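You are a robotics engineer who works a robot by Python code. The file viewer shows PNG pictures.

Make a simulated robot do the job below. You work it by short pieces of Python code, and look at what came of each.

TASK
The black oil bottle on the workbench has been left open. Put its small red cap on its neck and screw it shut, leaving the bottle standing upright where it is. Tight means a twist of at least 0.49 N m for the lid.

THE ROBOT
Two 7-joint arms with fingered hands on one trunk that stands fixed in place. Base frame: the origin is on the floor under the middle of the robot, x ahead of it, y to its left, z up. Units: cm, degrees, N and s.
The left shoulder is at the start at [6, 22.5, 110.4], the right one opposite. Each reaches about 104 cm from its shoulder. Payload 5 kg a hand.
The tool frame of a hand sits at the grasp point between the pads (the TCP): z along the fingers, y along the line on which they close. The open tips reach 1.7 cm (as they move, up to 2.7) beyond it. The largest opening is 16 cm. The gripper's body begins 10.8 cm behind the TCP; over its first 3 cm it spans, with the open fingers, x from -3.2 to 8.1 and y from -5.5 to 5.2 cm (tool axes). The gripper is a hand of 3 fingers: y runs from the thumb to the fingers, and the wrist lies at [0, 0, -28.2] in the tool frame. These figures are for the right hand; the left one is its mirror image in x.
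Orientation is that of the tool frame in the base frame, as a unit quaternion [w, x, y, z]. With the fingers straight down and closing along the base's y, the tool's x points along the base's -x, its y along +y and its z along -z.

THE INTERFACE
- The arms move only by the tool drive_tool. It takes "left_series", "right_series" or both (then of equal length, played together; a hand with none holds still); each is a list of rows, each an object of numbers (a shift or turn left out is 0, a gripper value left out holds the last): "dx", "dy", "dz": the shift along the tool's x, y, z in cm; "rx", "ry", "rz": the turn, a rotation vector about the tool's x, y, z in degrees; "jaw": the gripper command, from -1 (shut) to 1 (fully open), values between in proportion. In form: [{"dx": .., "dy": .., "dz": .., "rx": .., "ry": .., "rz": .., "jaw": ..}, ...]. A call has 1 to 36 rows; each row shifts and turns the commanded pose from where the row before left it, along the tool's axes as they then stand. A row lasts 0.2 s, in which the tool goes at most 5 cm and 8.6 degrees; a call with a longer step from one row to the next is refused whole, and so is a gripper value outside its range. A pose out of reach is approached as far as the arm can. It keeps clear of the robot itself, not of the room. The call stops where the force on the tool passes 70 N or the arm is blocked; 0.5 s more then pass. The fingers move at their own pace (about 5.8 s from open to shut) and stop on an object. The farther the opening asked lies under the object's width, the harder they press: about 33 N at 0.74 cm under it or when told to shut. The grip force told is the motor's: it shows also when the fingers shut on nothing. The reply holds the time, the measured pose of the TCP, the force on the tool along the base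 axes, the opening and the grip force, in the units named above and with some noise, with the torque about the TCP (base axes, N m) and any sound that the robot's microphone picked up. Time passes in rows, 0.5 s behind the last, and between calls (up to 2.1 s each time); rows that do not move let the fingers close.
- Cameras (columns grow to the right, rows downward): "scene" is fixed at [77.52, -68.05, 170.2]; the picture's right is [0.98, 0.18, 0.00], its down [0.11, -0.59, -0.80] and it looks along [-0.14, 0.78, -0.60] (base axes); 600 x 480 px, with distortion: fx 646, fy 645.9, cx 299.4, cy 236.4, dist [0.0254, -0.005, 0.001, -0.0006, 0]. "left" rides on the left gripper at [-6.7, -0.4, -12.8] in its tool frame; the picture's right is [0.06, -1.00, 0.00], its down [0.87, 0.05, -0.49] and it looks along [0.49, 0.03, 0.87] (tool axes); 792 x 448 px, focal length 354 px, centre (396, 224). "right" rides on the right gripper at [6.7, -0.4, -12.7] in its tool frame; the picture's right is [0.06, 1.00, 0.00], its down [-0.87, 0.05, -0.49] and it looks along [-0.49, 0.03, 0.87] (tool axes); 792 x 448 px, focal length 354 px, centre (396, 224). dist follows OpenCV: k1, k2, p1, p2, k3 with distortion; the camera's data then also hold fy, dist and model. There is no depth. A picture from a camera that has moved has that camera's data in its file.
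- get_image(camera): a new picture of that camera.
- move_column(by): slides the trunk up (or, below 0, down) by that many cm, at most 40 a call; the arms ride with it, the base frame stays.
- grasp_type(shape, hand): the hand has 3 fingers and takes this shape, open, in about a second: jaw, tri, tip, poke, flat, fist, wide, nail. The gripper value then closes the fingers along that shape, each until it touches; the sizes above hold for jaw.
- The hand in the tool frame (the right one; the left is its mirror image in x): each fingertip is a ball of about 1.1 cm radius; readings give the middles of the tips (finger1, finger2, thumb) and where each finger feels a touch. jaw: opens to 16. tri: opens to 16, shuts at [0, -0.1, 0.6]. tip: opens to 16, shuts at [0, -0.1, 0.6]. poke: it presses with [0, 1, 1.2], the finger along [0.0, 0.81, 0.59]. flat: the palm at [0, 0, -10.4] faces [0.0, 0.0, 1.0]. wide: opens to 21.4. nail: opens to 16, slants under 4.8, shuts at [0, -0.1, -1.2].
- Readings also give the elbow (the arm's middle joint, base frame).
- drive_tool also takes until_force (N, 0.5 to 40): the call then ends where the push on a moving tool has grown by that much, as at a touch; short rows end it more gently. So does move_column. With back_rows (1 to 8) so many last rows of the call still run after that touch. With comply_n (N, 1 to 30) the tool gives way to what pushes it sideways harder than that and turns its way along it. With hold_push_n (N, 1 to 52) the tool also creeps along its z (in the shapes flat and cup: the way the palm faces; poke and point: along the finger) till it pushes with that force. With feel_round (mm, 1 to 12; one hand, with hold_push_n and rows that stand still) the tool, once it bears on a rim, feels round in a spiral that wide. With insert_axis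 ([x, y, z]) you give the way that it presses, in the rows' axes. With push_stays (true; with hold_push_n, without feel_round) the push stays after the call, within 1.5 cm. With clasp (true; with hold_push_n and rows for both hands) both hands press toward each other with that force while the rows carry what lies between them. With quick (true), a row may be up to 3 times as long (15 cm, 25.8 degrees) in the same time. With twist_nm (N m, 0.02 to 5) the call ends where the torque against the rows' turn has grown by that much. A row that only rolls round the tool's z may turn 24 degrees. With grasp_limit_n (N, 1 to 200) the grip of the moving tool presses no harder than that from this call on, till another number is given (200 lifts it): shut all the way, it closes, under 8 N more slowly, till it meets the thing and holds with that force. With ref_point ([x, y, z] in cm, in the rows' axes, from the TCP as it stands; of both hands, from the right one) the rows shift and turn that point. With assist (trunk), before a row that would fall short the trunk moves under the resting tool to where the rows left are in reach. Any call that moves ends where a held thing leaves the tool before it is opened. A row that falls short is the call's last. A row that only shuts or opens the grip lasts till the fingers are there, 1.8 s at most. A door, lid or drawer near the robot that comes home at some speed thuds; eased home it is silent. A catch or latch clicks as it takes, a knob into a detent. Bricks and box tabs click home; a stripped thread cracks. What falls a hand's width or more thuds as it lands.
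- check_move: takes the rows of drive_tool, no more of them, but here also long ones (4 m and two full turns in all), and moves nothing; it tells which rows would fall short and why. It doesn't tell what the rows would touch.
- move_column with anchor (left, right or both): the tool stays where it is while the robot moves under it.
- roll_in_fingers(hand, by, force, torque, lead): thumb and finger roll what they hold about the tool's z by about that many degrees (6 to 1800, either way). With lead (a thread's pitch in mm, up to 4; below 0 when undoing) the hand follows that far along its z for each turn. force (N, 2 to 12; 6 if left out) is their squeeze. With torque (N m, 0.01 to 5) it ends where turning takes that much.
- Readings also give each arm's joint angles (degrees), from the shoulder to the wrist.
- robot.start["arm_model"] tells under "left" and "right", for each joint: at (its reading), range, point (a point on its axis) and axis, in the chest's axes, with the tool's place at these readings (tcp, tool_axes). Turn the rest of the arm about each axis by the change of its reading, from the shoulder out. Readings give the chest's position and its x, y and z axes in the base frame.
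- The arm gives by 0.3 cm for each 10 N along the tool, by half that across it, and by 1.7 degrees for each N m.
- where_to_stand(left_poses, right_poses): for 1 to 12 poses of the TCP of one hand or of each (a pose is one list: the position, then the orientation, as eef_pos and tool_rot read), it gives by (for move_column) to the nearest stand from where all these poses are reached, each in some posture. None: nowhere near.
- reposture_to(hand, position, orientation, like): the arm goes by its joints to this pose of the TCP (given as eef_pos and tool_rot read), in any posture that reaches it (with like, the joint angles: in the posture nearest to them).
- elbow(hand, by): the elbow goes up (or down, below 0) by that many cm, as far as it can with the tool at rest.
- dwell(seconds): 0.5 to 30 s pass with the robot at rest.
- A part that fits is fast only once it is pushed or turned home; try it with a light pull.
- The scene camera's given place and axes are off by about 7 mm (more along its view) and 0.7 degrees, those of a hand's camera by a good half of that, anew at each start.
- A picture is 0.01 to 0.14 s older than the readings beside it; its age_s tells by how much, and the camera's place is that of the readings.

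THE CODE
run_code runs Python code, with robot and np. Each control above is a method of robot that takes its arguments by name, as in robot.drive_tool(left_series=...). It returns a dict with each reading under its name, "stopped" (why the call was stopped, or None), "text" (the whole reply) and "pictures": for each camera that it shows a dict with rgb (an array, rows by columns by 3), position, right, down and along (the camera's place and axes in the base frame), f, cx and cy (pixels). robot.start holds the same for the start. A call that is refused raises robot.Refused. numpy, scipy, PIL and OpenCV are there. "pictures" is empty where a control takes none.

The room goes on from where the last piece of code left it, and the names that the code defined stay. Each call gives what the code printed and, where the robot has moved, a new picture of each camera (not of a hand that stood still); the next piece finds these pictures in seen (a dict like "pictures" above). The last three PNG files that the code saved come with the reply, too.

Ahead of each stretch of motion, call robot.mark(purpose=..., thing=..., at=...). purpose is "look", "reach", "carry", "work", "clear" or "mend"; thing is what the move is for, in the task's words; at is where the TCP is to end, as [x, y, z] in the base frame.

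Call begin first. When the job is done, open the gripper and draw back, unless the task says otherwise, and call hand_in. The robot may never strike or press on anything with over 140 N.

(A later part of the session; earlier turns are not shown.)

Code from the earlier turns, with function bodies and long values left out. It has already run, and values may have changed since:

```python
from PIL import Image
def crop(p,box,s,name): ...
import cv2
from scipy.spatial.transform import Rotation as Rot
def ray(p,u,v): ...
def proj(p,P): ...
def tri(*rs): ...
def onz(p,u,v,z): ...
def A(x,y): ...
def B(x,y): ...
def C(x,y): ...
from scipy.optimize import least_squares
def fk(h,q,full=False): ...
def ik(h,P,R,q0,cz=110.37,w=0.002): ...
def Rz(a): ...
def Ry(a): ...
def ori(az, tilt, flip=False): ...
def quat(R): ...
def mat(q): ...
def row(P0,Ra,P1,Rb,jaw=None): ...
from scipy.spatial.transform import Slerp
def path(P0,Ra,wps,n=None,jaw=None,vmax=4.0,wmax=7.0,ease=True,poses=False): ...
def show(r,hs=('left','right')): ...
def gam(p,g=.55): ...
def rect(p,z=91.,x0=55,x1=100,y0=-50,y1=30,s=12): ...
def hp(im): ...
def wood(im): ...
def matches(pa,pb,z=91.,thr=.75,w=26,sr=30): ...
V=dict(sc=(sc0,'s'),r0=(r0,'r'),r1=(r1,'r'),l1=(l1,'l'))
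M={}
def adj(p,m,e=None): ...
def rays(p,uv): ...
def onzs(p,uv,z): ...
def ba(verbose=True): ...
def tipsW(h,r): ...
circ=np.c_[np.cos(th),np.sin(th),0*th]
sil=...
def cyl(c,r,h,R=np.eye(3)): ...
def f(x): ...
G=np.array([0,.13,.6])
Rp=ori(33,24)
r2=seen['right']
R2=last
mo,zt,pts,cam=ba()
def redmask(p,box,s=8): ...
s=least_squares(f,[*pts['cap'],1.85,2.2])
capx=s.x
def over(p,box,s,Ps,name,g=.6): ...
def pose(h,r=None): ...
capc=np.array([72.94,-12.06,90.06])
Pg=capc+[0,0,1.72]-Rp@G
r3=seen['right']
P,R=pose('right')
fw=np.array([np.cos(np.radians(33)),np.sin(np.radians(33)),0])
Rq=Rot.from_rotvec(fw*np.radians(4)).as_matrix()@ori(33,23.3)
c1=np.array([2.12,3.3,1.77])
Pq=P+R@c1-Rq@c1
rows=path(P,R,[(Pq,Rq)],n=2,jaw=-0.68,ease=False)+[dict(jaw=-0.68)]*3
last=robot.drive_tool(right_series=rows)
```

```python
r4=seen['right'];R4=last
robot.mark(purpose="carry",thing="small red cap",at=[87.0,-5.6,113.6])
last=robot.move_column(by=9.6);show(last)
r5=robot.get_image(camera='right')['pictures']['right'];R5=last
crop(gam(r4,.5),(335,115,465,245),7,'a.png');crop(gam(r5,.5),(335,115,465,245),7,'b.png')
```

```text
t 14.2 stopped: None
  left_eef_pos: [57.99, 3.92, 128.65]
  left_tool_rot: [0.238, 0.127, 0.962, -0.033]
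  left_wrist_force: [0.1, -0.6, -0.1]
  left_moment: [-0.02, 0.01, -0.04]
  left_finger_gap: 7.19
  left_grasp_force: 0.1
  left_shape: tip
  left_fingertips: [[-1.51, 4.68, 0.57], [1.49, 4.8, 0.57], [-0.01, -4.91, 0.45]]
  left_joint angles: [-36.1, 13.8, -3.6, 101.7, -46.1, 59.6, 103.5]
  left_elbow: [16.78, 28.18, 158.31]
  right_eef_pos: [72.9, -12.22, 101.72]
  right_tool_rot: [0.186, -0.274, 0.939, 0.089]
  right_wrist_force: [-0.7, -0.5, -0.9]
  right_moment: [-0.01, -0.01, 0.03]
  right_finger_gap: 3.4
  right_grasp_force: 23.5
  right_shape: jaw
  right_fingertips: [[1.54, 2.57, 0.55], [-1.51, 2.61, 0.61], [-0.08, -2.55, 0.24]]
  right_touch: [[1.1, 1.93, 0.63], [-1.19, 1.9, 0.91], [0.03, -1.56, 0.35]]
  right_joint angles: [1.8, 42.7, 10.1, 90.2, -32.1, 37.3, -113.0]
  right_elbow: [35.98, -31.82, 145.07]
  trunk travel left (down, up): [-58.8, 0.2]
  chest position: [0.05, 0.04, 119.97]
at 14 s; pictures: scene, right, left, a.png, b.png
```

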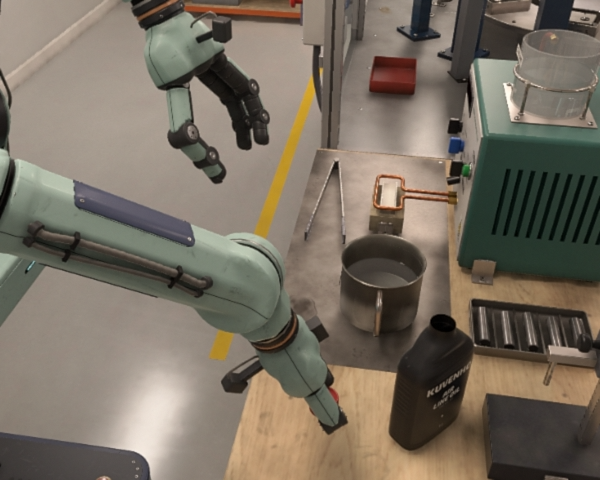

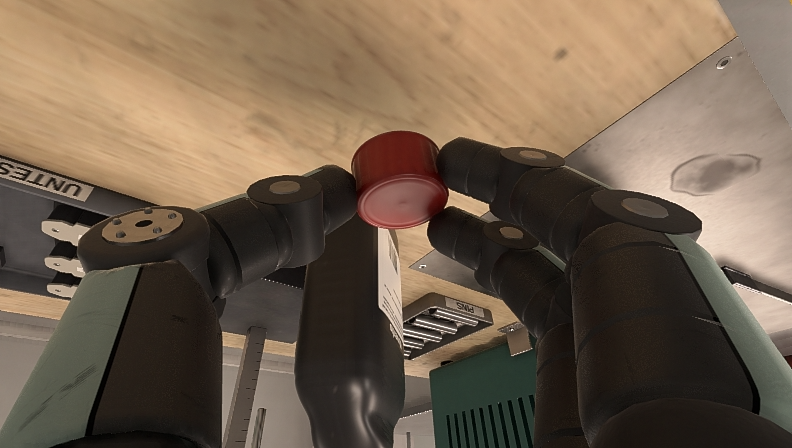

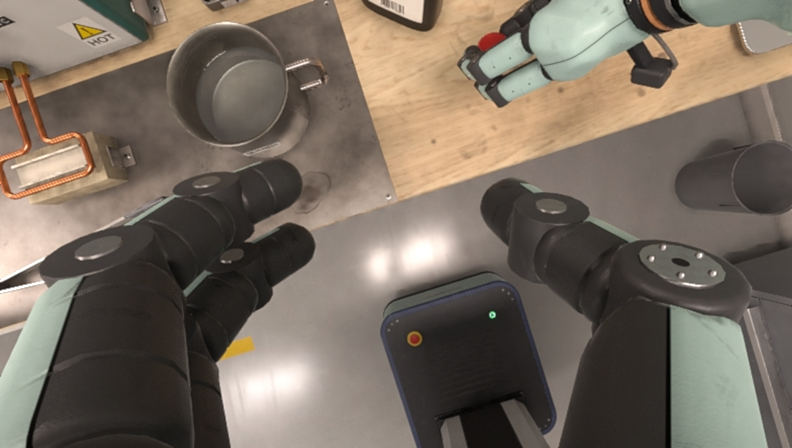

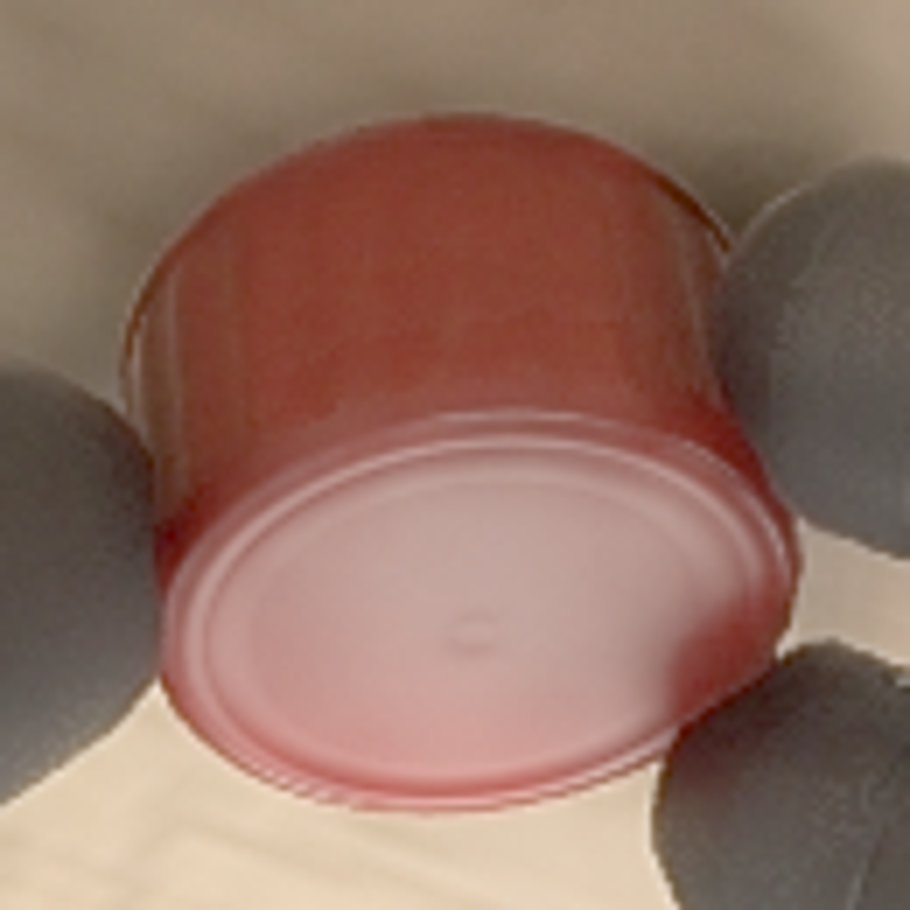

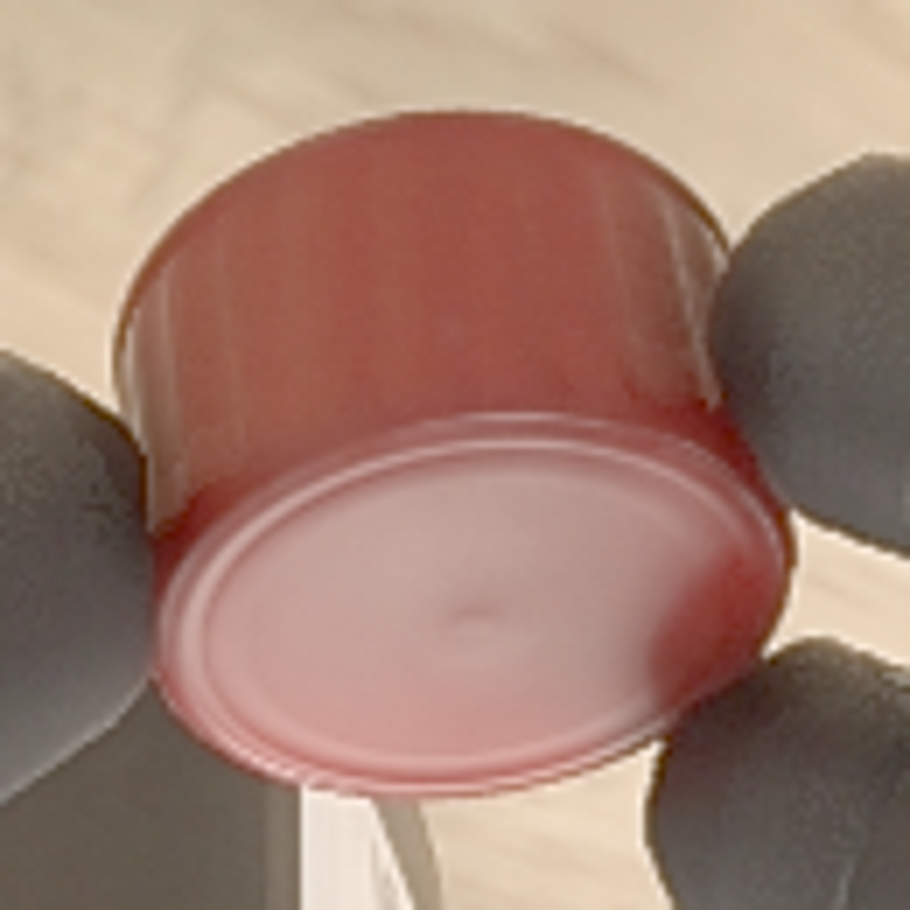

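```python
from scipy.ndimage import map_coordinates,gaussian_filter
def axR(a,b):return Rot.from_rotvec(np.radians([a,b,0])).as_matrix()
thf=np.linspace(0,2*np.pi,720,endpoint=False);cf=np.c_[np.cos(thf),np.sin(thf),0*thf]
def sdist(poly,pts_):
    poly=poly.astype('float32');return np.array([cv2.pointPolygonTest(poly,(float(u),float(v)),True) for u,v in pts_])
def snap(p,uv,c,w=2.):
    im=gaussian_filter(np.sqrt(np.asarray(p['rgb']).astype(float)),(.6,.6,0));out=[];t=np.arange(-w,w,.05)
    for q in uv:
        n=(q-c)/np.linalg.norm(q-c);s=q+t[:,None]*n
        g=lambda s:np.array([map_coordinates(im[...,k],[s[:,1],s[:,0]],order=1) for k in range(3)])
        e=np.linalg.norm(g(s+.7*n)-g(s-.7*n),axis=0)**6;out.append(q+n*(e@t)/e.sum())
    return np.array(out)
def fitcap(c,bot,top,cen,x0,r=1.9,h=2.17):
    def f(x):
        R=axR(*x[3:5])
        hull=cv2.convexHull(proj(c,cyl(x[:3],r,h,R)).astype('float32'))[:,0]
        return np.r_[sdist(hull,bot),sdist(hull,top),(proj(c,x[:3]-.04*R[:,2])[0]-cen)*.5]
    s=least_squares(f,x0,diff_step=None,x_scale=[1,1,1,20,20],jac=lambda x:np.array([(f(x+d)-f(x-d))/2/d.sum() for d in np.diag([.01,.01,.01,.2,.2])]).T)
    return s.x,np.sqrt((s.fun**2).mean())
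K=lambda a:np.array(a,float)/7-.5+[335,115]
for p,r,bot,top,cen in((r4,R4,[(124,350),(160,272),(240,180),(350,127),(470,112),(580,135),(660,175),(720,235)],[(180,712),(250,775),(330,803),(430,813),(530,800),(630,760),(797,560)],(477,635)),
                       (r5,R5,[(115,350),(150,265),(240,172),(350,122),(460,109),(570,125),(660,172),(720,235)],[(180,718),(250,769),(330,793),(430,797),(530,785),(630,748),(793,560)],(478,620))):
    c=adj(p,mo['r']);P,R=pose('right',r)
    b_,t_=snap(p,K(bot),K((430,450))),snap(p,K(top),K((460,500)),1.5)
    x,e=fitcap(c,b_,t_,K(cen),np.r_[P,0,0]);Rc=axR(*x[3:])
    print(x,e,'top in tool',R.T@(x[:3]-P),'axis in tool',R.T@Rc[:,2],'axis',Rc[:,2],'cam',R.T@(p['position']-P))
```

```text
[ 72.7  -11.87  92.32  -4.94  -0.91] 0.44127657780990076 top in tool [-0.05  0.42  0.09] axis in tool [-0.43  0.15 -0.89] axis [-0.02  0.09  1.  ] cam [  6.81  -0.48 -12.68]
[ 72.83 -11.94 101.68  -6.37   1.04] 0.35526717209077624 top in tool [-0.14  0.26  0.07] axis in tool [-0.46  0.15 -0.87] axis [0.02 0.11 0.99] cam [  6.69  -0.6  -12.7 ]
at 14 s; pictures: none, as the robot has not moved
```

```python
a_t=R.T@Rc[:,2];top_t=R.T@(x[:3]-P)
# check the fit on the picture where the cap stood level
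c=adj(r3,mo['r']);hull=cv2.convexHull(proj(c,cyl(capx[:3],*capx[3:])).astype('float32'))[:,0]
sl=redmask(r3,(335,115,455,240))[::60];sl=snap(r3,sl,sl.mean(0))
print('level check',fitcap(c,sl[::2],sl[1::2],proj(c,capx[:3])[0],np.r_[capx[:3],0,0]))
def Rlev(psi,a=None):
    a=a_t if a is None else a
    e1=np.array([0,0,1.])-a*a[2];e1/=np.linalg.norm(e1)
    return Rz(psi)@np.array([e1,np.cross(a,e1),a])
NK=pts['neck'].copy();print(NK)
def at(top,R):return np.array(top)-R@top_t,R
Rr=Rlev(45)
wr=[at([76.5,-10.4,110.5],Rr),at([82,-7.8,115.2],Rr),at(NK+[0,0,4.3],Rr)]
u=np.array([np.cos(np.radians(46.5)),np.sin(np.radians(46.5)),0])
RL=ori(38,70);PL=np.r_[NK[:2],99]-1.5*u-RL@[0,0,.55];print(PL)
wl=[([64,1,113],ori(2,52)),([71,-7,104.5],ori(18,64)),(PL-7.5*u+[-.8,.8,2],ori(31,68))]
rr=path(*pose('right'),wr,n=12);rl=path(*pose('left'),wl,n=20,jaw=.25)
rr+=[{}]*(len(rl)-len(rr))
rl2=path(*wl[-1],[(PL,RL)],n=6)
print(robot.check_move(left_series=rl+rl2,right_series=rr+[{}]*6)['text'])
PPr,RRr=path(*pose('right'),wr,n=12,poses=True);PPl,RRl=path(*pose('left'),wl,n=20,poses=True)
PPl=np.vstack([PPl,[PL]]);RRl=np.concatenate([RRl,[RL]])
def body(h,q):
    P,R,p=fk(h,q,True);sg=1 if h=='right' else -1
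    ch=[p[1],p[3],p[4],p[5],P-R[:,2]*12]
    o=[np.c_[np.linspace(ch[i],ch[i+1],8),np.full(8,6 if i<3 else 5)] for i in range(4)]
    o.append(np.c_[P+np.array([[sg*7.5,0,-13.5],[0,7.5,-4],[0,-7.5,-4],[0,4,0],[0,-4,0]])@R.T,[2.2,3,1.6,2.6,1.2]])
    return np.vstack(o)+[0,0,120,0]
ql,qr=np.array(last['left_joint angles']),np.array(last['right_joint angles'])
for i in range(len(PPl)):
    j=min(i,12);ql,el=ik('left',PPl[i],RRl[i],ql,119.97);qr,er=ik('right',PPr[j],RRr[j],qr,119.97)
    a,b=body('left',ql),body('right',qr)
    d=np.linalg.norm(a[:,None,:3]-b[None,:,:3],axis=2)-a[:,None,3]-b[None,:,3]
    print(i,round(d.min(),1),ql.round(),round(el,2),qr.round(),round(er,2))
```

```text
level check (array([ 74.63, -10.66,  89.86,  -2.78,  -1.72]), np.float64(12.19105056581942))
[ 87.12  -5.33 111.13]
[85.68 -6.74 99.19]
every row is in reach
left fingertips at the last pose, as now bent (base frame): [[83.7, -2.3, 100.5], [82.9, -2.9, 97.6], [89.1, -10.1, 99.1]]
right fingertips at the last pose, as now bent (base frame): [[84.9, -3.9, 114.7], [87.3, -2.7, 116.0], [88.5, -7.8, 114.8]]
0 12.5 [-36.  14.  -4. 102. -46.  60. 103.] 0.0 [   2.   43.   10.   90.  -32.   37. -113.] 0.0
1 12.3 [-37.  14.  -4. 104. -48.  55. 108.] 0.0 [   2.   42.   11.   90.  -32.   38. -114.] 0.0
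2 12.2 [-37.  14.  -5. 108. -50.  51. 115.] 0.0 [   2.   41.   12.   88.  -31.   40. -114.] 0.0
3 12.4 [-39.  15.  -7. 111. -55.  45. 124.] 0.0 [   2.   41.   13.   87.  -30.   42. -115.] 0.0
4 11.3 [-41.  16.  -9. 114. -62.  40. 136.] 0.0 [   2.   41.   13.   84.  -29.   44. -115.] 0.0
5 9.1 [-44.  19. -13. 117. -71.  36. 150.] 0.0 [   2.   41.   14.   81.  -29.   46. -115.] 0.0
6 8.0 [-47.  22. -16. 119. -83.  33. 167.] 0.0 [   1.   42.   14.   77.  -29.   50. -116.] 0.0
7 8.3 [-79.  38. -58. 121. -62.   7. 172.] 0.0 [  -1.   44.   14.   70.  -30.   55. -118.] 0.0
8 9.6 [-84.  52. -67. 122. -45.  -5. 172.] 0.0 [  -2.   47.   13.   63.  -31.   60. -119.] 0.0
9 10.7 [-85.  61. -69. 122. -34.  -9. 172.] 0.0 [  -4.   50.   13.   57.  -32.   64. -121.] 0.0
10 6.3 [-85.  68. -69. 119. -26.  -9. 172.] 0.0 [  -5.   54.   13.   49.  -33.   68. -123.] 0.0
11 1.7 [-85.  75. -68. 115. -20.  -6. 172.] 0.0 [  -6.   58.   12.   41.  -34.   72. -125.] 0.0
12 -2.4 [-85.  81. -68. 111. -15.  -1. 172.] 0.0 [  -8.   62.   11.   34.  -35.   77. -128.] 0.0
13 -5.0 [-84.  87. -68. 105. -11.   4. 172.] 0.0 [  -8.   62.   11.   34.  -35.   77. -128.] 0.0
14 -6.5 [-84.  92. -69.  99.  -9.  10. 172.] 0.0 [  -8.   62.   11.   34.  -36.   77. -128.] 0.0
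15 -7.0 [-82.  95. -69.  92.  -9.  17. 172.] 0.0 [  -8.   62.   11.   34.  -36.   77. -128.] 0.0
16 -6.5 [-79.  98. -70.  85.  -9.  24. 171.] 0.0 [  -8.   62.   11.   34.  -36.   77. -128.] 0.0
17 -5.4 [-76. 100. -71.  78. -10.  31. 171.] 0.0 [  -8.   62.   11.   34.  -36.   77. -128.] 0.0
18 -3.9 [-73. 102. -73.  70. -12.  38. 170.] 0.0 [  -8.   62.   11.   34.  -36.   77. -128.] 0.0
19 -2.1 [-69. 104. -74.  63. -13.  44. 169.] 0.0 [  -8.   62.   11.   34.  -36.   77. -128.] 0.0
20 -0.3 [-66. 105. -75.  56. -14.  49. 168.] 0.0 [  -8.   62.   11.   34.  -36.   77. -128.] 0.0
21 8.5 [-47. 109. -82.  27. -21.  70. 165.] 0.0 [  -8.   62.   11.   34.  -36.   77. -128.] 0.0
at 14 s; pictures: scene
```

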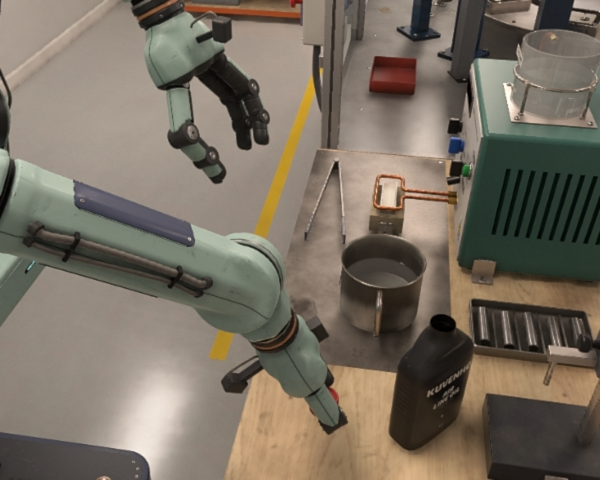

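```python
def ik3(h,P,R,q0,j3,cz=119.97):
    P=np.array(P)-[0,0,cz]
    def f(q):
        p,r=fk(h,q);return np.r_[p-P,Rot.from_matrix(r@R.T).as_rotvec()*57,q[2]-j3]
    s=least_squares(f,q0,max_nfev=60);return s.x,np.linalg.norm(s.fun)
q0=np.array([-55,70,0,40,-100,70,150.])
for az,tilt in((38,70),(38,62),(38,55),(36,55),(38,48),(35,48)):
    RL=ori(az,tilt);PL=np.r_[NK[:2],98]-1.5*u-RL@[0,0,.55]
    print(az,tilt,'cam',PL+RL@[-7.5,0,-13])
    for j3 in(-40,0,40):
        q,e=ik3('left',PL,RL,q0,j3);print('   ',q.round(),round(e,2),fk('left',q,True)[2][3]+[0,0,120])
for P_,az,tilt in(([66,2,115],-8,35),([72,-3,108],5,42),([77,-8,104],20,50),([80,-10,102.5],28,53),([80,-10,102.5],28,60)):
    print(P_,az,tilt)
    for j3 in(-20,0,30):
        q,e=ik3('left',P_,ori(az,tilt),q0,j3);print('   ',q.round(),round(e,2),fk('left',q,True)[2][3]+[0,0,120])
```

```text
38 70 cam [ 78.08 -12.68 109.68]
    [-41. 102. -40.  25. -72.  76. 174.] 0.0 [ 36.63  -3.65 117.54]
    [ -33.   99.   -0.   25. -118.   88.  173.] 0.0 [ 38.63  -1.13 117.77]
    [ -25.  102.   40.   25. -164.   99.  164.] 0.0 [ 39.93   1.08 115.8 ]
38 62 cam [ 79.43 -11.62 110.98]
    [-41.  99. -40.  27. -62.  73. 168.] 0.0 [ 37.15  -3.14 119.84]
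    [ -33.   96.    0.   26. -108.   85.  169.] 0.0 [ 39.23  -0.39 120.08]
    [ -25.   99.   40.   26. -154.   97.  161.] 0.0 [ 40.66   1.94 117.97]
38 55 cam [ 80.73 -10.6  111.92]
    [-40.  97. -40.  23. -54.  74. 160.] 0.0 [ 38.02  -2.04 120.56]
    [-32.  94.  -0.  23. -99.  83. 162.] 0.0 [ 39.59   0.16 120.74]
    [ -25.   97.   40.   23. -144.   95.  157.] 0.0 [ 40.73   1.98 119.08]
36 55 cam [ 80.59 -10.41 111.92]
    [-42.  94. -40.  32. -53.  68. 164.] 0.0 [ 37.28  -2.8  123.08]
    [ -32.   90.   -0.   32. -100.   80.  167.] 0.0 [ 40.     1.04 123.4 ]
    [ -22.   94.   40.   32. -146.   95.  160.] 0.0 [ 41.96   4.21 120.51]
38 48 cam [ 82.11  -9.53 112.64]
    [-35.  99. -40.  12. -48.  82. 148.] 0.11 [ 39.57   0.17 118.55]
    [-31.  97.  -0.  12. -91.  86. 150.] 0.11 [ 39.58   0.17 118.55]
    [ -28.   99.   40.   12. -133.   91.  148.] 0.11 [ 39.57   0.17 118.54]
35 48 cam [ 81.95  -9.32 112.64]
    [-40.  92. -40.  30. -44.  68. 155.] 0.0 [ 38.16  -1.55 123.93]
    [-31.  89.  -0.  30. -91.  78. 160.] 0.0 [ 40.45   1.92 124.18]
    [ -22.   92.   40.   30. -136.   92.  155.] 0.0 [ 42.18   4.71 121.64]
[66, 2, 115] -8 35
    [-43.  30. -20. 108. -52.  28. 135.] 0.0 [ 23.67  19.87 156.19]
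    [-28.  28.  -0. 108. -69.  36. 144.] 0.0 [ 25.86  24.08 155.09]
    [ -5.  31.  30. 108. -88.  51. 148.] 0.0 [ 29.55  29.84 151.93]
[72, -3, 108] 5 42
    [-45.  47. -20.  99. -79.  31. 177.] 0.0 [ 29.4   10.49 150.6 ]
    [-31.  45.  -0.  99. -95.  44. 178.] 0.0 [ 32.78  16.   149.47]
    [ -10.   50.   30.   99. -115.   65.  172.] 0.0 [ 37.86  23.28 144.74]
[77, -8, 104] 20 50
    [-48.  65. -20.  79. -82.  48. 186.] 0.0 [ 32.62   1.62 142.  ]
    [ -36.   63.   -0.   79. -102.   62.  186.] 0.0 [ 36.6    6.9  141.19]
    [ -18.   68.   30.   79. -130.   85.  176.] 0.0 [ 41.95  13.79 136.11]
[80, -10, 102.5] 28 53
    [-46.  76. -20.  61. -78.  61. 179.] 0.0 [ 34.55  -1.58 135.28]
    [ -37.   74.    0.   61. -101.   73.  179.] 0.0 [ 37.88   2.61 134.71]
    [ -23.   78.   30.   61. -134.   93.  171.] 0.0 [ 42.17   8.06 130.54]
[80, -10, 102.5] 28 60
    [-47.  78. -20.  63. -88.  63. 188.] 0.0 [ 34.06  -2.68 134.4 ]
    [ -37.   76.    0.   63. -111.   76.  186.] 0.0 [ 37.7    1.72 133.83]
    [ -23.   80.   30.   63. -144.   97.  174.] 0.0 [ 42.27   7.52 129.37]
at 14 s; pictures: none, as the robot has not moved
```

```python
RL=ori(38,72,True);PL=np.r_[NK[:2],101]-1.8*u-RL@[0,0,.55];print(PL)
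Pl0,Rl0=pose('left');Rpre=ori(30,70,True);Ppre=PL-7.5*u+[-.6,.6,1.5]
sl=Slerp([0,1],Rot.from_matrix([Rl0,Rpre]));print(np.degrees(Rot.from_matrix(Rl0.T@Rpre).as_rotvec()))
wl=[([66,1,117],sl(.42).as_matrix()),([73,-7,107],sl(.77).as_matrix()),(Ppre,Rpre)]
n=22
rr=path(*pose('right'),wr,n=12);rl=path(Pl0,Rl0,wl,n=n,jaw=.25)
rr+=[dict(dx=0.)]*(len(rl)-len(rr))
rl2=path(*wl[-1],[(PL,RL)],n=6)
print(max(np.linalg.norm([r['rx'],r['ry'],r['rz']]) for r in rl))
print(robot.check_move(left_series=rl+rl2,right_series=rr+[dict(dx=0.)]*6)['text'])
PPl,RRl=path(Pl0,Rl0,wl,n=n,poses=True)
PPl=np.vstack([PPl,[PL]]);RRl=np.concatenate([RRl,[RL]])
ql,qr=np.array(last['left_joint angles']),np.array(last['right_joint angles'])
for i in range(len(PPl)):
    j=min(i,12);ql,el=ik('left',PPl[i],RRl[i],ql,119.97);qr,er=ik('right',PPr[j],RRr[j],qr,119.97)
    a,b=body('left',ql),body('right',qr)
    d=np.linalg.norm(a[:,None,:3]-b[None,:,:3],axis=2)-a[:,None,3]-b[None,:,3]
    print(i,round(d.min(),1),ql.round(),round(el,2),'cam',a[-5,:3].round(),'low',(a[:,2]-a[:,3]).min().round())
```

```text
[ 85.47  -6.96 101.17]
[-51.91  45.19 134.33]
8.56176879778436
every row is in reach
left fingertips at the last pose, as now bent (base frame): [[88.5, -10.5, 99.6], [89.3, -10.0, 102.5], [83.0, -2.8, 101.1]]
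right fingertips at the last pose, as now bent (base frame): [[84.9, -3.9, 114.7], [87.3, -2.7, 116.0], [88.5, -7.8, 114.8]]
0 12.5 [-36.  14.  -4. 102. -46.  60. 103.] 0.0 cam [ 58.   4. 144.] low 114.0
1 12.4 [-36.  15.  -4. 100. -47.  61. 100.] 0.0 cam [ 59.   3. 143.] low 114.0
2 12.5 [-36.  18.  -4.  99. -49.  63.  96.] 0.0 cam [ 60.   2. 142.] low 114.0
3 12.8 [-36.  20.  -4.  98. -51.  65.  93.] 0.0 cam [ 60.   1. 141.] low 114.0
4 13.1 [-37.  23.  -4.  96. -54.  67.  88.] 0.0 cam [ 61.  -1. 140.] low 114.0
5 10.8 [-38.  26.  -4.  94. -56.  69.  84.] 0.0 cam [ 62.  -2. 138.] low 114.0
6 8.6 [-39.  29.  -5.  92. -59.  71.  79.] 0.0 cam [ 62.  -4. 136.] low 114.0
7 7.1 [-40.  33.  -6.  90. -62.  73.  74.] 0.0 cam [ 63.  -6. 134.] low 114.0
8 6.1 [-41.  36.  -6.  89. -66.  74.  69.] 0.0 cam [ 63.  -8. 131.] low 114.0
9 3.9 [-42.  40.  -8.  87. -69.  75.  65.] 0.0 cam [ 63.  -9. 129.] low 114.0
10 1.2 [-43.  44.  -9.  85. -72.  76.  60.] 0.0 cam [ 64. -11. 126.] low 113.0
11 -1.2 [-44.  48. -10.  83. -75.  77.  55.] 0.0 cam [ 64. -13. 123.] low 111.0
12 -2.8 [-46.  53. -11.  81. -78.  78.  51.] 0.0 cam [ 64. -14. 120.] low 110.0
13 -2.5 [-47.  58. -12.  78. -81.  78.  46.] 0.0 cam [ 64. -16. 117.] low 108.0
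14 -2.2 [-48.  62. -13.  75. -83.  78.  42.] 0.0 cam [ 64. -18. 114.] low 107.0
15 -1.9 [-49.  66. -15.  73. -86.  79.  37.] 0.0 cam [ 64. -19. 111.] low 105.0
16 -1.6 [-50.  70. -16.  70. -88.  78.  32.] 0.0 cam [ 64. -19. 109.] low 104.0
17 -1.2 [-50.  73. -17.  68. -90.  78.  28.] 0.0 cam [ 64. -20. 106.] low 104.0
18 -0.7 [-50.  76. -18.  65. -92.  77.  24.] 0.0 cam [ 64. -20. 105.] low 102.0
19 -0.4 [-50.  79. -19.  63. -93.  76.  20.] 0.0 cam [ 65. -20. 103.] low 101.0
20 -0.1 [-50.  81. -20.  61. -95.  74.  17.] 0.0 cam [ 65. -20. 102.] low 100.0
21 0.3 [-50.  83. -21.  59. -96.  73.  14.] 0.0 cam [ 66. -20. 101.] low 99.0
22 0.8 [-50.  85. -21.  57. -97.  72.  12.] 0.0 cam [ 66. -19. 100.] low 98.0
23 9.0 [-40.  97. -23.  30. -94.  81.  -4.] 0.0 cam [ 74. -16.  98.] low 96.0
at 14 s; pictures: scene
```

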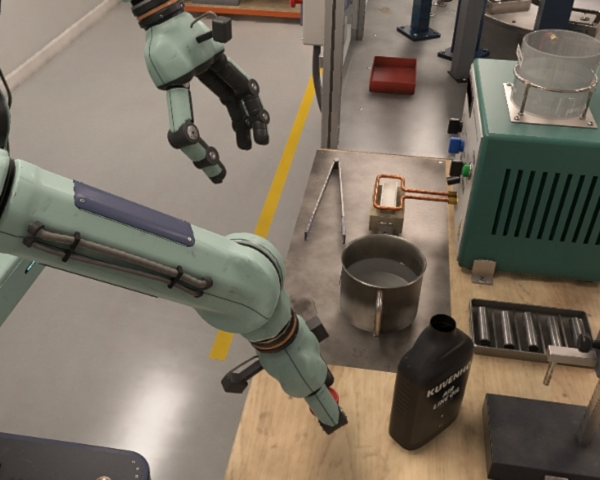

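```python
RL=ori(37.5,77,True);PL=np.r_[NK[:2],101]-1.8*u-RL@[0,0,.55];print(PL)
wl=[([67,5,115],ori(-14,54)@Rz(85)),([74.5,-2.5,105],ori(-3,73)@Rz(160)),([80,-8.8,101.5],ori(17,78,True))]
n=26
rr=path(*pose('right'),wr,n=12);rl=path(Pl0,Rl0,wl,n=n,jaw=.22)
rr+=[dict(dx=0.)]*(len(rl)-len(rr))
rl2=path(*wl[-1],[(PL,RL)],n=6)
print(max(np.linalg.norm([r['rx'],r['ry'],r['rz']]) for r in rl))
print(robot.check_move(left_series=rl+rl2,right_series=rr+[dict(dx=0.)]*6)['text'])
PPl,RRl=path(Pl0,Rl0,wl,n=n,poses=True);a,b=path(*wl[-1],[(PL,RL)],n=6,poses=True)
PPl=np.vstack([PPl,a[1:]]);RRl=np.concatenate([RRl,b[1:]])
ql,qr=np.array(last['left_joint angles']),np.array(last['right_joint angles'])
for i in range(len(PPl)):
    j=min(i,12);ql,el=ik('left',PPl[i],RRl[i],ql,119.97);qr,er=ik('right',PPr[j],RRr[j],qr,119.97)
    a,b=body('left',ql),body('right',qr)
    d=np.linalg.norm(a[:,None,:3]-b[None,:,:3],axis=2)-a[:,None,3]-b[None,:,3]
    print(i,round(d.min(),1),ql.round(),round(el,2),'cam',a[-5,:3].round(),'low',(a[:,2]-a[:,3]).min().round())
```

```text
[ 85.46  -6.96 101.12]
8.894523054179501
left hand would fall short: row 23 (row 23: the arm would meet the other arm; short by 1.0 cm and 3.0 degrees; no clear posture reaches the last pose from here; it does with the tool turned by [-3.0, -2.0, -15.0] degrees about the base axes; with assist the robot looks for a place from which the rows are in reach)
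left fingertips at the last pose, as now bent (base frame): [[88.6, -10.5, 99.6], [89.1, -10.0, 102.5], [83.0, -2.8, 101.1]]
right fingertips at the last pose, as now bent (base frame): [[84.9, -3.9, 114.7], [87.3, -2.7, 116.0], [88.5, -7.8, 114.8]]
0 12.5 [-36.  14.  -4. 102. -46.  60. 103.] 0.0 cam [ 58.   4. 144.] low 114.0
1 12.7 [-36.  14.  -4. 103. -47.  58. 102.] 0.0 cam [ 58.   3. 143.] low 114.0
2 13.2 [-36.  14.  -4. 104. -49.  55. 101.] 0.0 cam [ 58.   3. 143.] low 114.0
3 14.0 [-36.  15.  -4. 106. -52.  52.  99.] 0.0 cam [ 58.   2. 142.] low 114.0
4 14.0 [-36.  15.  -4. 108. -55.  49.  98.] 0.0 cam [ 58.   2. 140.] low 114.0
5 12.6 [-36.  16.  -5. 110. -59.  45.  98.] 0.0 cam [ 58.   1. 139.] low 114.0
6 11.8 [-36.  16.  -6. 112. -64.  41.  98.] 0.0 cam [ 57.   1. 137.] low 114.0
7 10.4 [-37.  17.  -7. 115. -70.  37.  99.] 0.0 cam [ 57.   0. 136.] low 114.0
8 9.5 [-37.  18.  -9. 117. -78.  32. 101.] 0.0 cam [ 56.  -0. 134.] low 114.0
9 9.0 [-38.  19. -11. 119. -88.  28. 106.] 0.0 cam [ 56.  -1. 132.] low 114.0
10 8.8 [ -36.   21.  -12.  121. -103.   26.  114.] 0.0 cam [ 56.  -1. 129.] low 114.0
11 8.7 [ -32.   22.   -9.  123. -121.   25.  121.] 0.0 cam [ 55.  -0. 127.] low 112.0
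12 8.6 [ -27.   24.   -5.  124. -137.   27.  126.] 0.0 cam [ 55.   0. 125.] low 110.0
13 7.9 [ -26.   26.   -5.  124. -146.   31.  124.] 0.0 cam [ 55.  -0. 122.] low 109.0
14 7.4 [ -29.   29.   -8.  124. -150.   36.  119.] 0.0 cam [ 55.  -1. 119.] low 108.0
15 7.0 [ -31.   33.  -10.  124. -153.   41.  114.] 0.0 cam [ 55.  -1. 117.] low 106.0
16 6.9 [ -34.   37.  -13.  123. -156.   45.  109.] 0.0 cam [ 56.  -2. 114.] low 105.0
17 7.2 [ -37.   41.  -15.  122. -159.   50.  104.] 0.0 cam [ 56.  -3. 111.] low 104.0
18 7.7 [ -40.   46.  -18.  120. -161.   54.  100.] 0.0 cam [ 57.  -3. 109.] low 104.0
19 8.6 [ -42.   50.  -20.  118. -163.   57.   95.] 0.0 cam [ 57.  -4. 107.] low 103.0
20 8.9 [ -45.   54.  -23.  116. -164.   59.   92.] 0.02 cam [ 58.  -4. 105.] low 102.0
21 9.5 [ -51.   61.  -31.  113. -164.   58.   94.] 0.35 cam [ 59.  -4. 103.] low 101.0
22 7.6 [ -53.   65.  -32.  109. -156.   56.   87.] 0.0 cam [ 60.  -6. 101.] low 99.0
23 4.6 [ -55.   70.  -33.  102. -143.   54.   77.] 0.0 cam [ 62.  -8. 100.] low 98.0
24 2.6 [ -56.   75.  -33.   94. -131.   54.   66.] 0.0 cam [ 63. -10.  99.] low 97.0
25 1.7 [ -55.   79.  -32.   87. -122.   55.   55.] 0.0 cam [ 65. -12.  98.] low 96.0
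26 1.6 [ -55.   82.  -32.   80. -116.   58.   45.] 0.0 cam [ 66. -13.  97.] low 95.0
27 1.9 [ -53.   83.  -31.   76. -112.   59.   40.] 0.0 cam [ 67. -14.  97.] low 95.0
28 2.5 [ -52.   85.  -30.   70. -107.   62.   33.] 0.0 cam [ 68. -14.  97.] low 95.0
29 3.6 [ -49.   88.  -29.   62. -102.   66.   25.] 0.0 cam [ 70. -15.  97.] low 95.0
30 5.2 [-47.  91. -28.  52. -98.  71.  16.] 0.0 cam [ 71. -15.  97.] low 95.0
31 7.3 [-44.  95. -28.  41. -96.  76.   7.] 0.0 cam [ 73. -16.  97.] low 95.0
32 9.5 [-41.  99. -28.  30. -94.  81.  -1.] 0.0 cam [ 74. -16.  97.] low 95.0
at 14 s; pictures: scene
```

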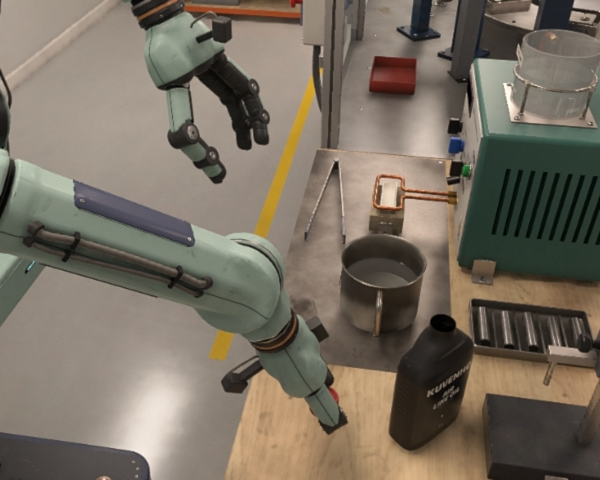

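```python
RL=ori(37.5,76,True);PL=np.r_[NK[:2],101]-1.8*u-RL@[0,0,.55]
def test(wl,n=26):
    rr=path(*pose('right'),wr,n=12);rl=path(Pl0,Rl0,wl,n=n,jaw=.22)
    rr+=[dict(dx=0.)]*(len(rl)-len(rr));rl2=path(*wl[-1],[(PL,RL)],n=6)
    print(max(np.linalg.norm([r['rx'],r['ry'],r['rz']]) for r in rl),robot.check_move(left_series=rl+rl2,right_series=rr+[dict(dx=0.)]*6)['text'].split('\n')[0])
    PPl,RRl=path(Pl0,Rl0,wl,n=n,poses=True);a,b=path(*wl[-1],[(PL,RL)],n=6,poses=True)
    PPl=np.vstack([PPl,a[1:]]);RRl=np.concatenate([RRl,b[1:]])
    ql,qr=np.array(last['left_joint angles']),np.array(last['right_joint angles']);ds=[];qs=[]
    for i in range(len(PPl)):
        j=min(i,12);ql,el=ik('left',PPl[i],RRl[i],ql,119.97);qr,er=ik('right',PPr[j],RRr[j],qr,119.97)
        a,b=body('left',ql),body('right',qr)
        ds.append((np.linalg.norm(a[:,None,:3]-b[None,:,:3],axis=2)-a[:,None,3]-b[None,:,3]).min());qs.append(ql)
    print(np.round(ds,1),np.min(qs,0),np.max(qs,0));return rl,rr
c1=[([70,2,117],ori(-10,42)@Rz(80)),([77,-5,107],ori(3,60)@Rz(155)),([81,-8.3,102],ori(17,71,True))]
c2=[([71,4,117],ori(-14,42)@Rz(80)),([78,-4,106],ori(-2,61)@Rz(155)),([81,-8.3,101.5],ori(13,72,True))]
o1=test(c1);o2=test(c2)
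```

```text
8.256164541220757 every row is in reach
[12.5 12.5 12.6 13.1 13.3 11.4 10.   8.2  6.6  5.5  4.7  4.2  3.8  2.9
  2.4  2.   2.4  3.4  3.6  4.2  5.5  7.   6.7  5.1  3.9  2.7  2.2  2.3
  2.7  3.5  4.9  7.   9.2] [ -51.84   13.84  -29.19   30.65 -127.07   27.97   -1.19] [-30.99  98.75  -3.12 105.94 -45.83  80.26 103.12]
8.467662200018468 every row is in reach
[12.5 12.5 12.6 13.1 13.4 11.5 10.   8.4  6.9  5.8  4.9  4.2  3.7  2.8
  1.9  0.9  0.9  1.8  3.4  4.5  5.6  6.9  8.1  7.6  5.8  4.4  3.5  3.3
  3.5  4.   5.2  7.1  9.4] [ -50.37   13.84  -27.5    30.65 -142.34   22.65   -1.27] [-25.13  98.38  -2.44 105.76 -45.83  81.36 103.12]
at 14 s; pictures: scene
```

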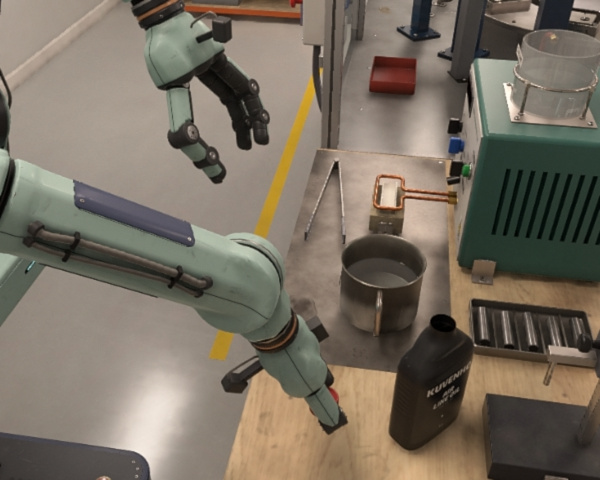

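```python
c3=[([69,3.5,116],ori(-11,42)@Rz(80)),([76.3,-4.3,106],ori(1,60)@Rz(155)),([81,-8.3,101.5],ori(15,71,True))]
rl,rr=test(c3)
chk=robot.check_move(left_series=rl,right_series=rr)['text']
if chk.startswith('every'):
    robot.mark(purpose="carry",thing="small red cap (the left hand reaches for the black oil bottle)",at=[float(v) for v in wr[-1][0]])
    last=robot.drive_tool(left_series=rl,right_series=rr);show(last)
```

```text
8.319079733639638 every row is in reach
[12.5 12.5 12.7 13.3 13.4 11.7 10.5  8.7  7.3  6.5  6.   5.6  5.3  4.4
  3.3  2.7  2.9  3.8  5.1  5.8  6.8  7.8  7.8  6.   4.5  3.2  2.6  2.6
  2.9  3.6  5.   6.9  9.2] [ -51.68   13.84  -29.38   30.65 -134.95   24.55   -1.2 ] [-30.6   98.69  -3.22 109.57 -45.83  80.43 103.12]
t 19.8 stopped: None
  left_eef_pos: [81.16, -8.2, 101.62]
  left_tool_rot: [-0.076, 0.807, 0.108, 0.576]
  left_wrist_force: [0.3, 0.7, 0.3]
  left_moment: [0.0, -0.01, 0.0]
  left_finger_gap: 9.59
  left_grasp_force: 0.0
  left_shape: tip
  left_fingertips: [[-1.54, 5.92, 0.61], [1.55, 5.89, 0.53], [0.0, -6.08, 0.43]]
  left_joint angles: [-53.5, 78.6, -32.6, 80.5, -110.8, 47.3, 43.0]
  left_elbow: [31.36, -4.69, 134.9]
  right_eef_pos: [87.08, -5.69, 115.44]
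  right_tool_rot: [0.211, -0.228, 0.941, 0.132]
  right_wrist_force: [-0.1, -0.4, 0.4]
  right_moment: [-0.02, -0.03, -0.01]
  right_finger_gap: 3.29
  right_grasp_force: 23.0
  right_shape: jaw
  right_fingertips: [[1.54, 2.57, 0.55], [-1.49, 2.44, 0.56], [0.02, -2.5, 0.41]]
  right_touch: [[1.14, 1.91, 0.56], [-1.06, 2.03, 0.89], [0.01, -1.77, 0.41]]
  right_joint angles: [-7.5, 62.5, 11.8, 32.2, -36.3, 78.4, -128.3]
  right_elbow: [43.07, -22.34, 136.32]
  left joints allow a turn about the tool's z of: [220.0, -160.0]
  right joints allow a turn about the tool's z of: [310.0, -50.0]
  trunk travel left (down, up): [-58.8, 0.2]
  chest position: [0.04, 0.06, 119.99]
at 20 s; pictures: scene, right, left
```

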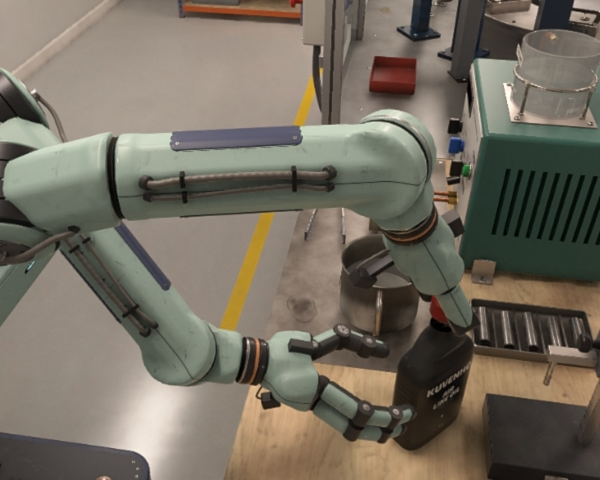

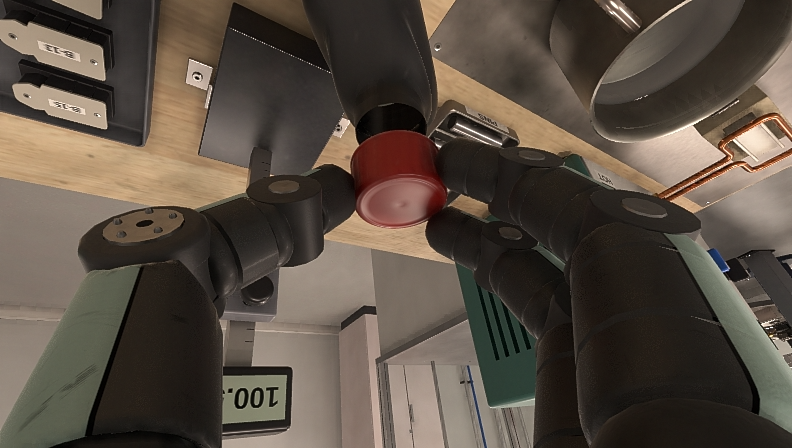

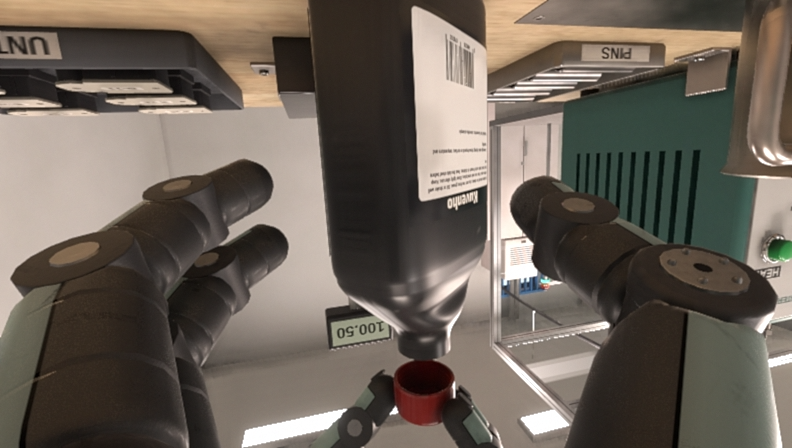

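```python
r6=seen['right'];l6=seen['left'];R6=last
cl=adj(l6,mo['l']);cr=adj(r6,mo['r'])
nrm=np.array([-u[1],u[0],0])
th_=PL+RL@[0,-3.3,.4]-nrm*1.0
over(cl,(280,100,540,440),4,np.vstack([NK+circ*1.66,th_+circ[::6]@np.array([u,[0,0,1],nrm])*.5]),'a.png')
over(cr,(335,85,465,245),7,NK+circ*1.66,'b.png',.45)
crop(gam(l6,.6),(375,315,475,435),9,'c.png')
```

```text
at 20 s; pictures: a.png, b.png, c.png
```

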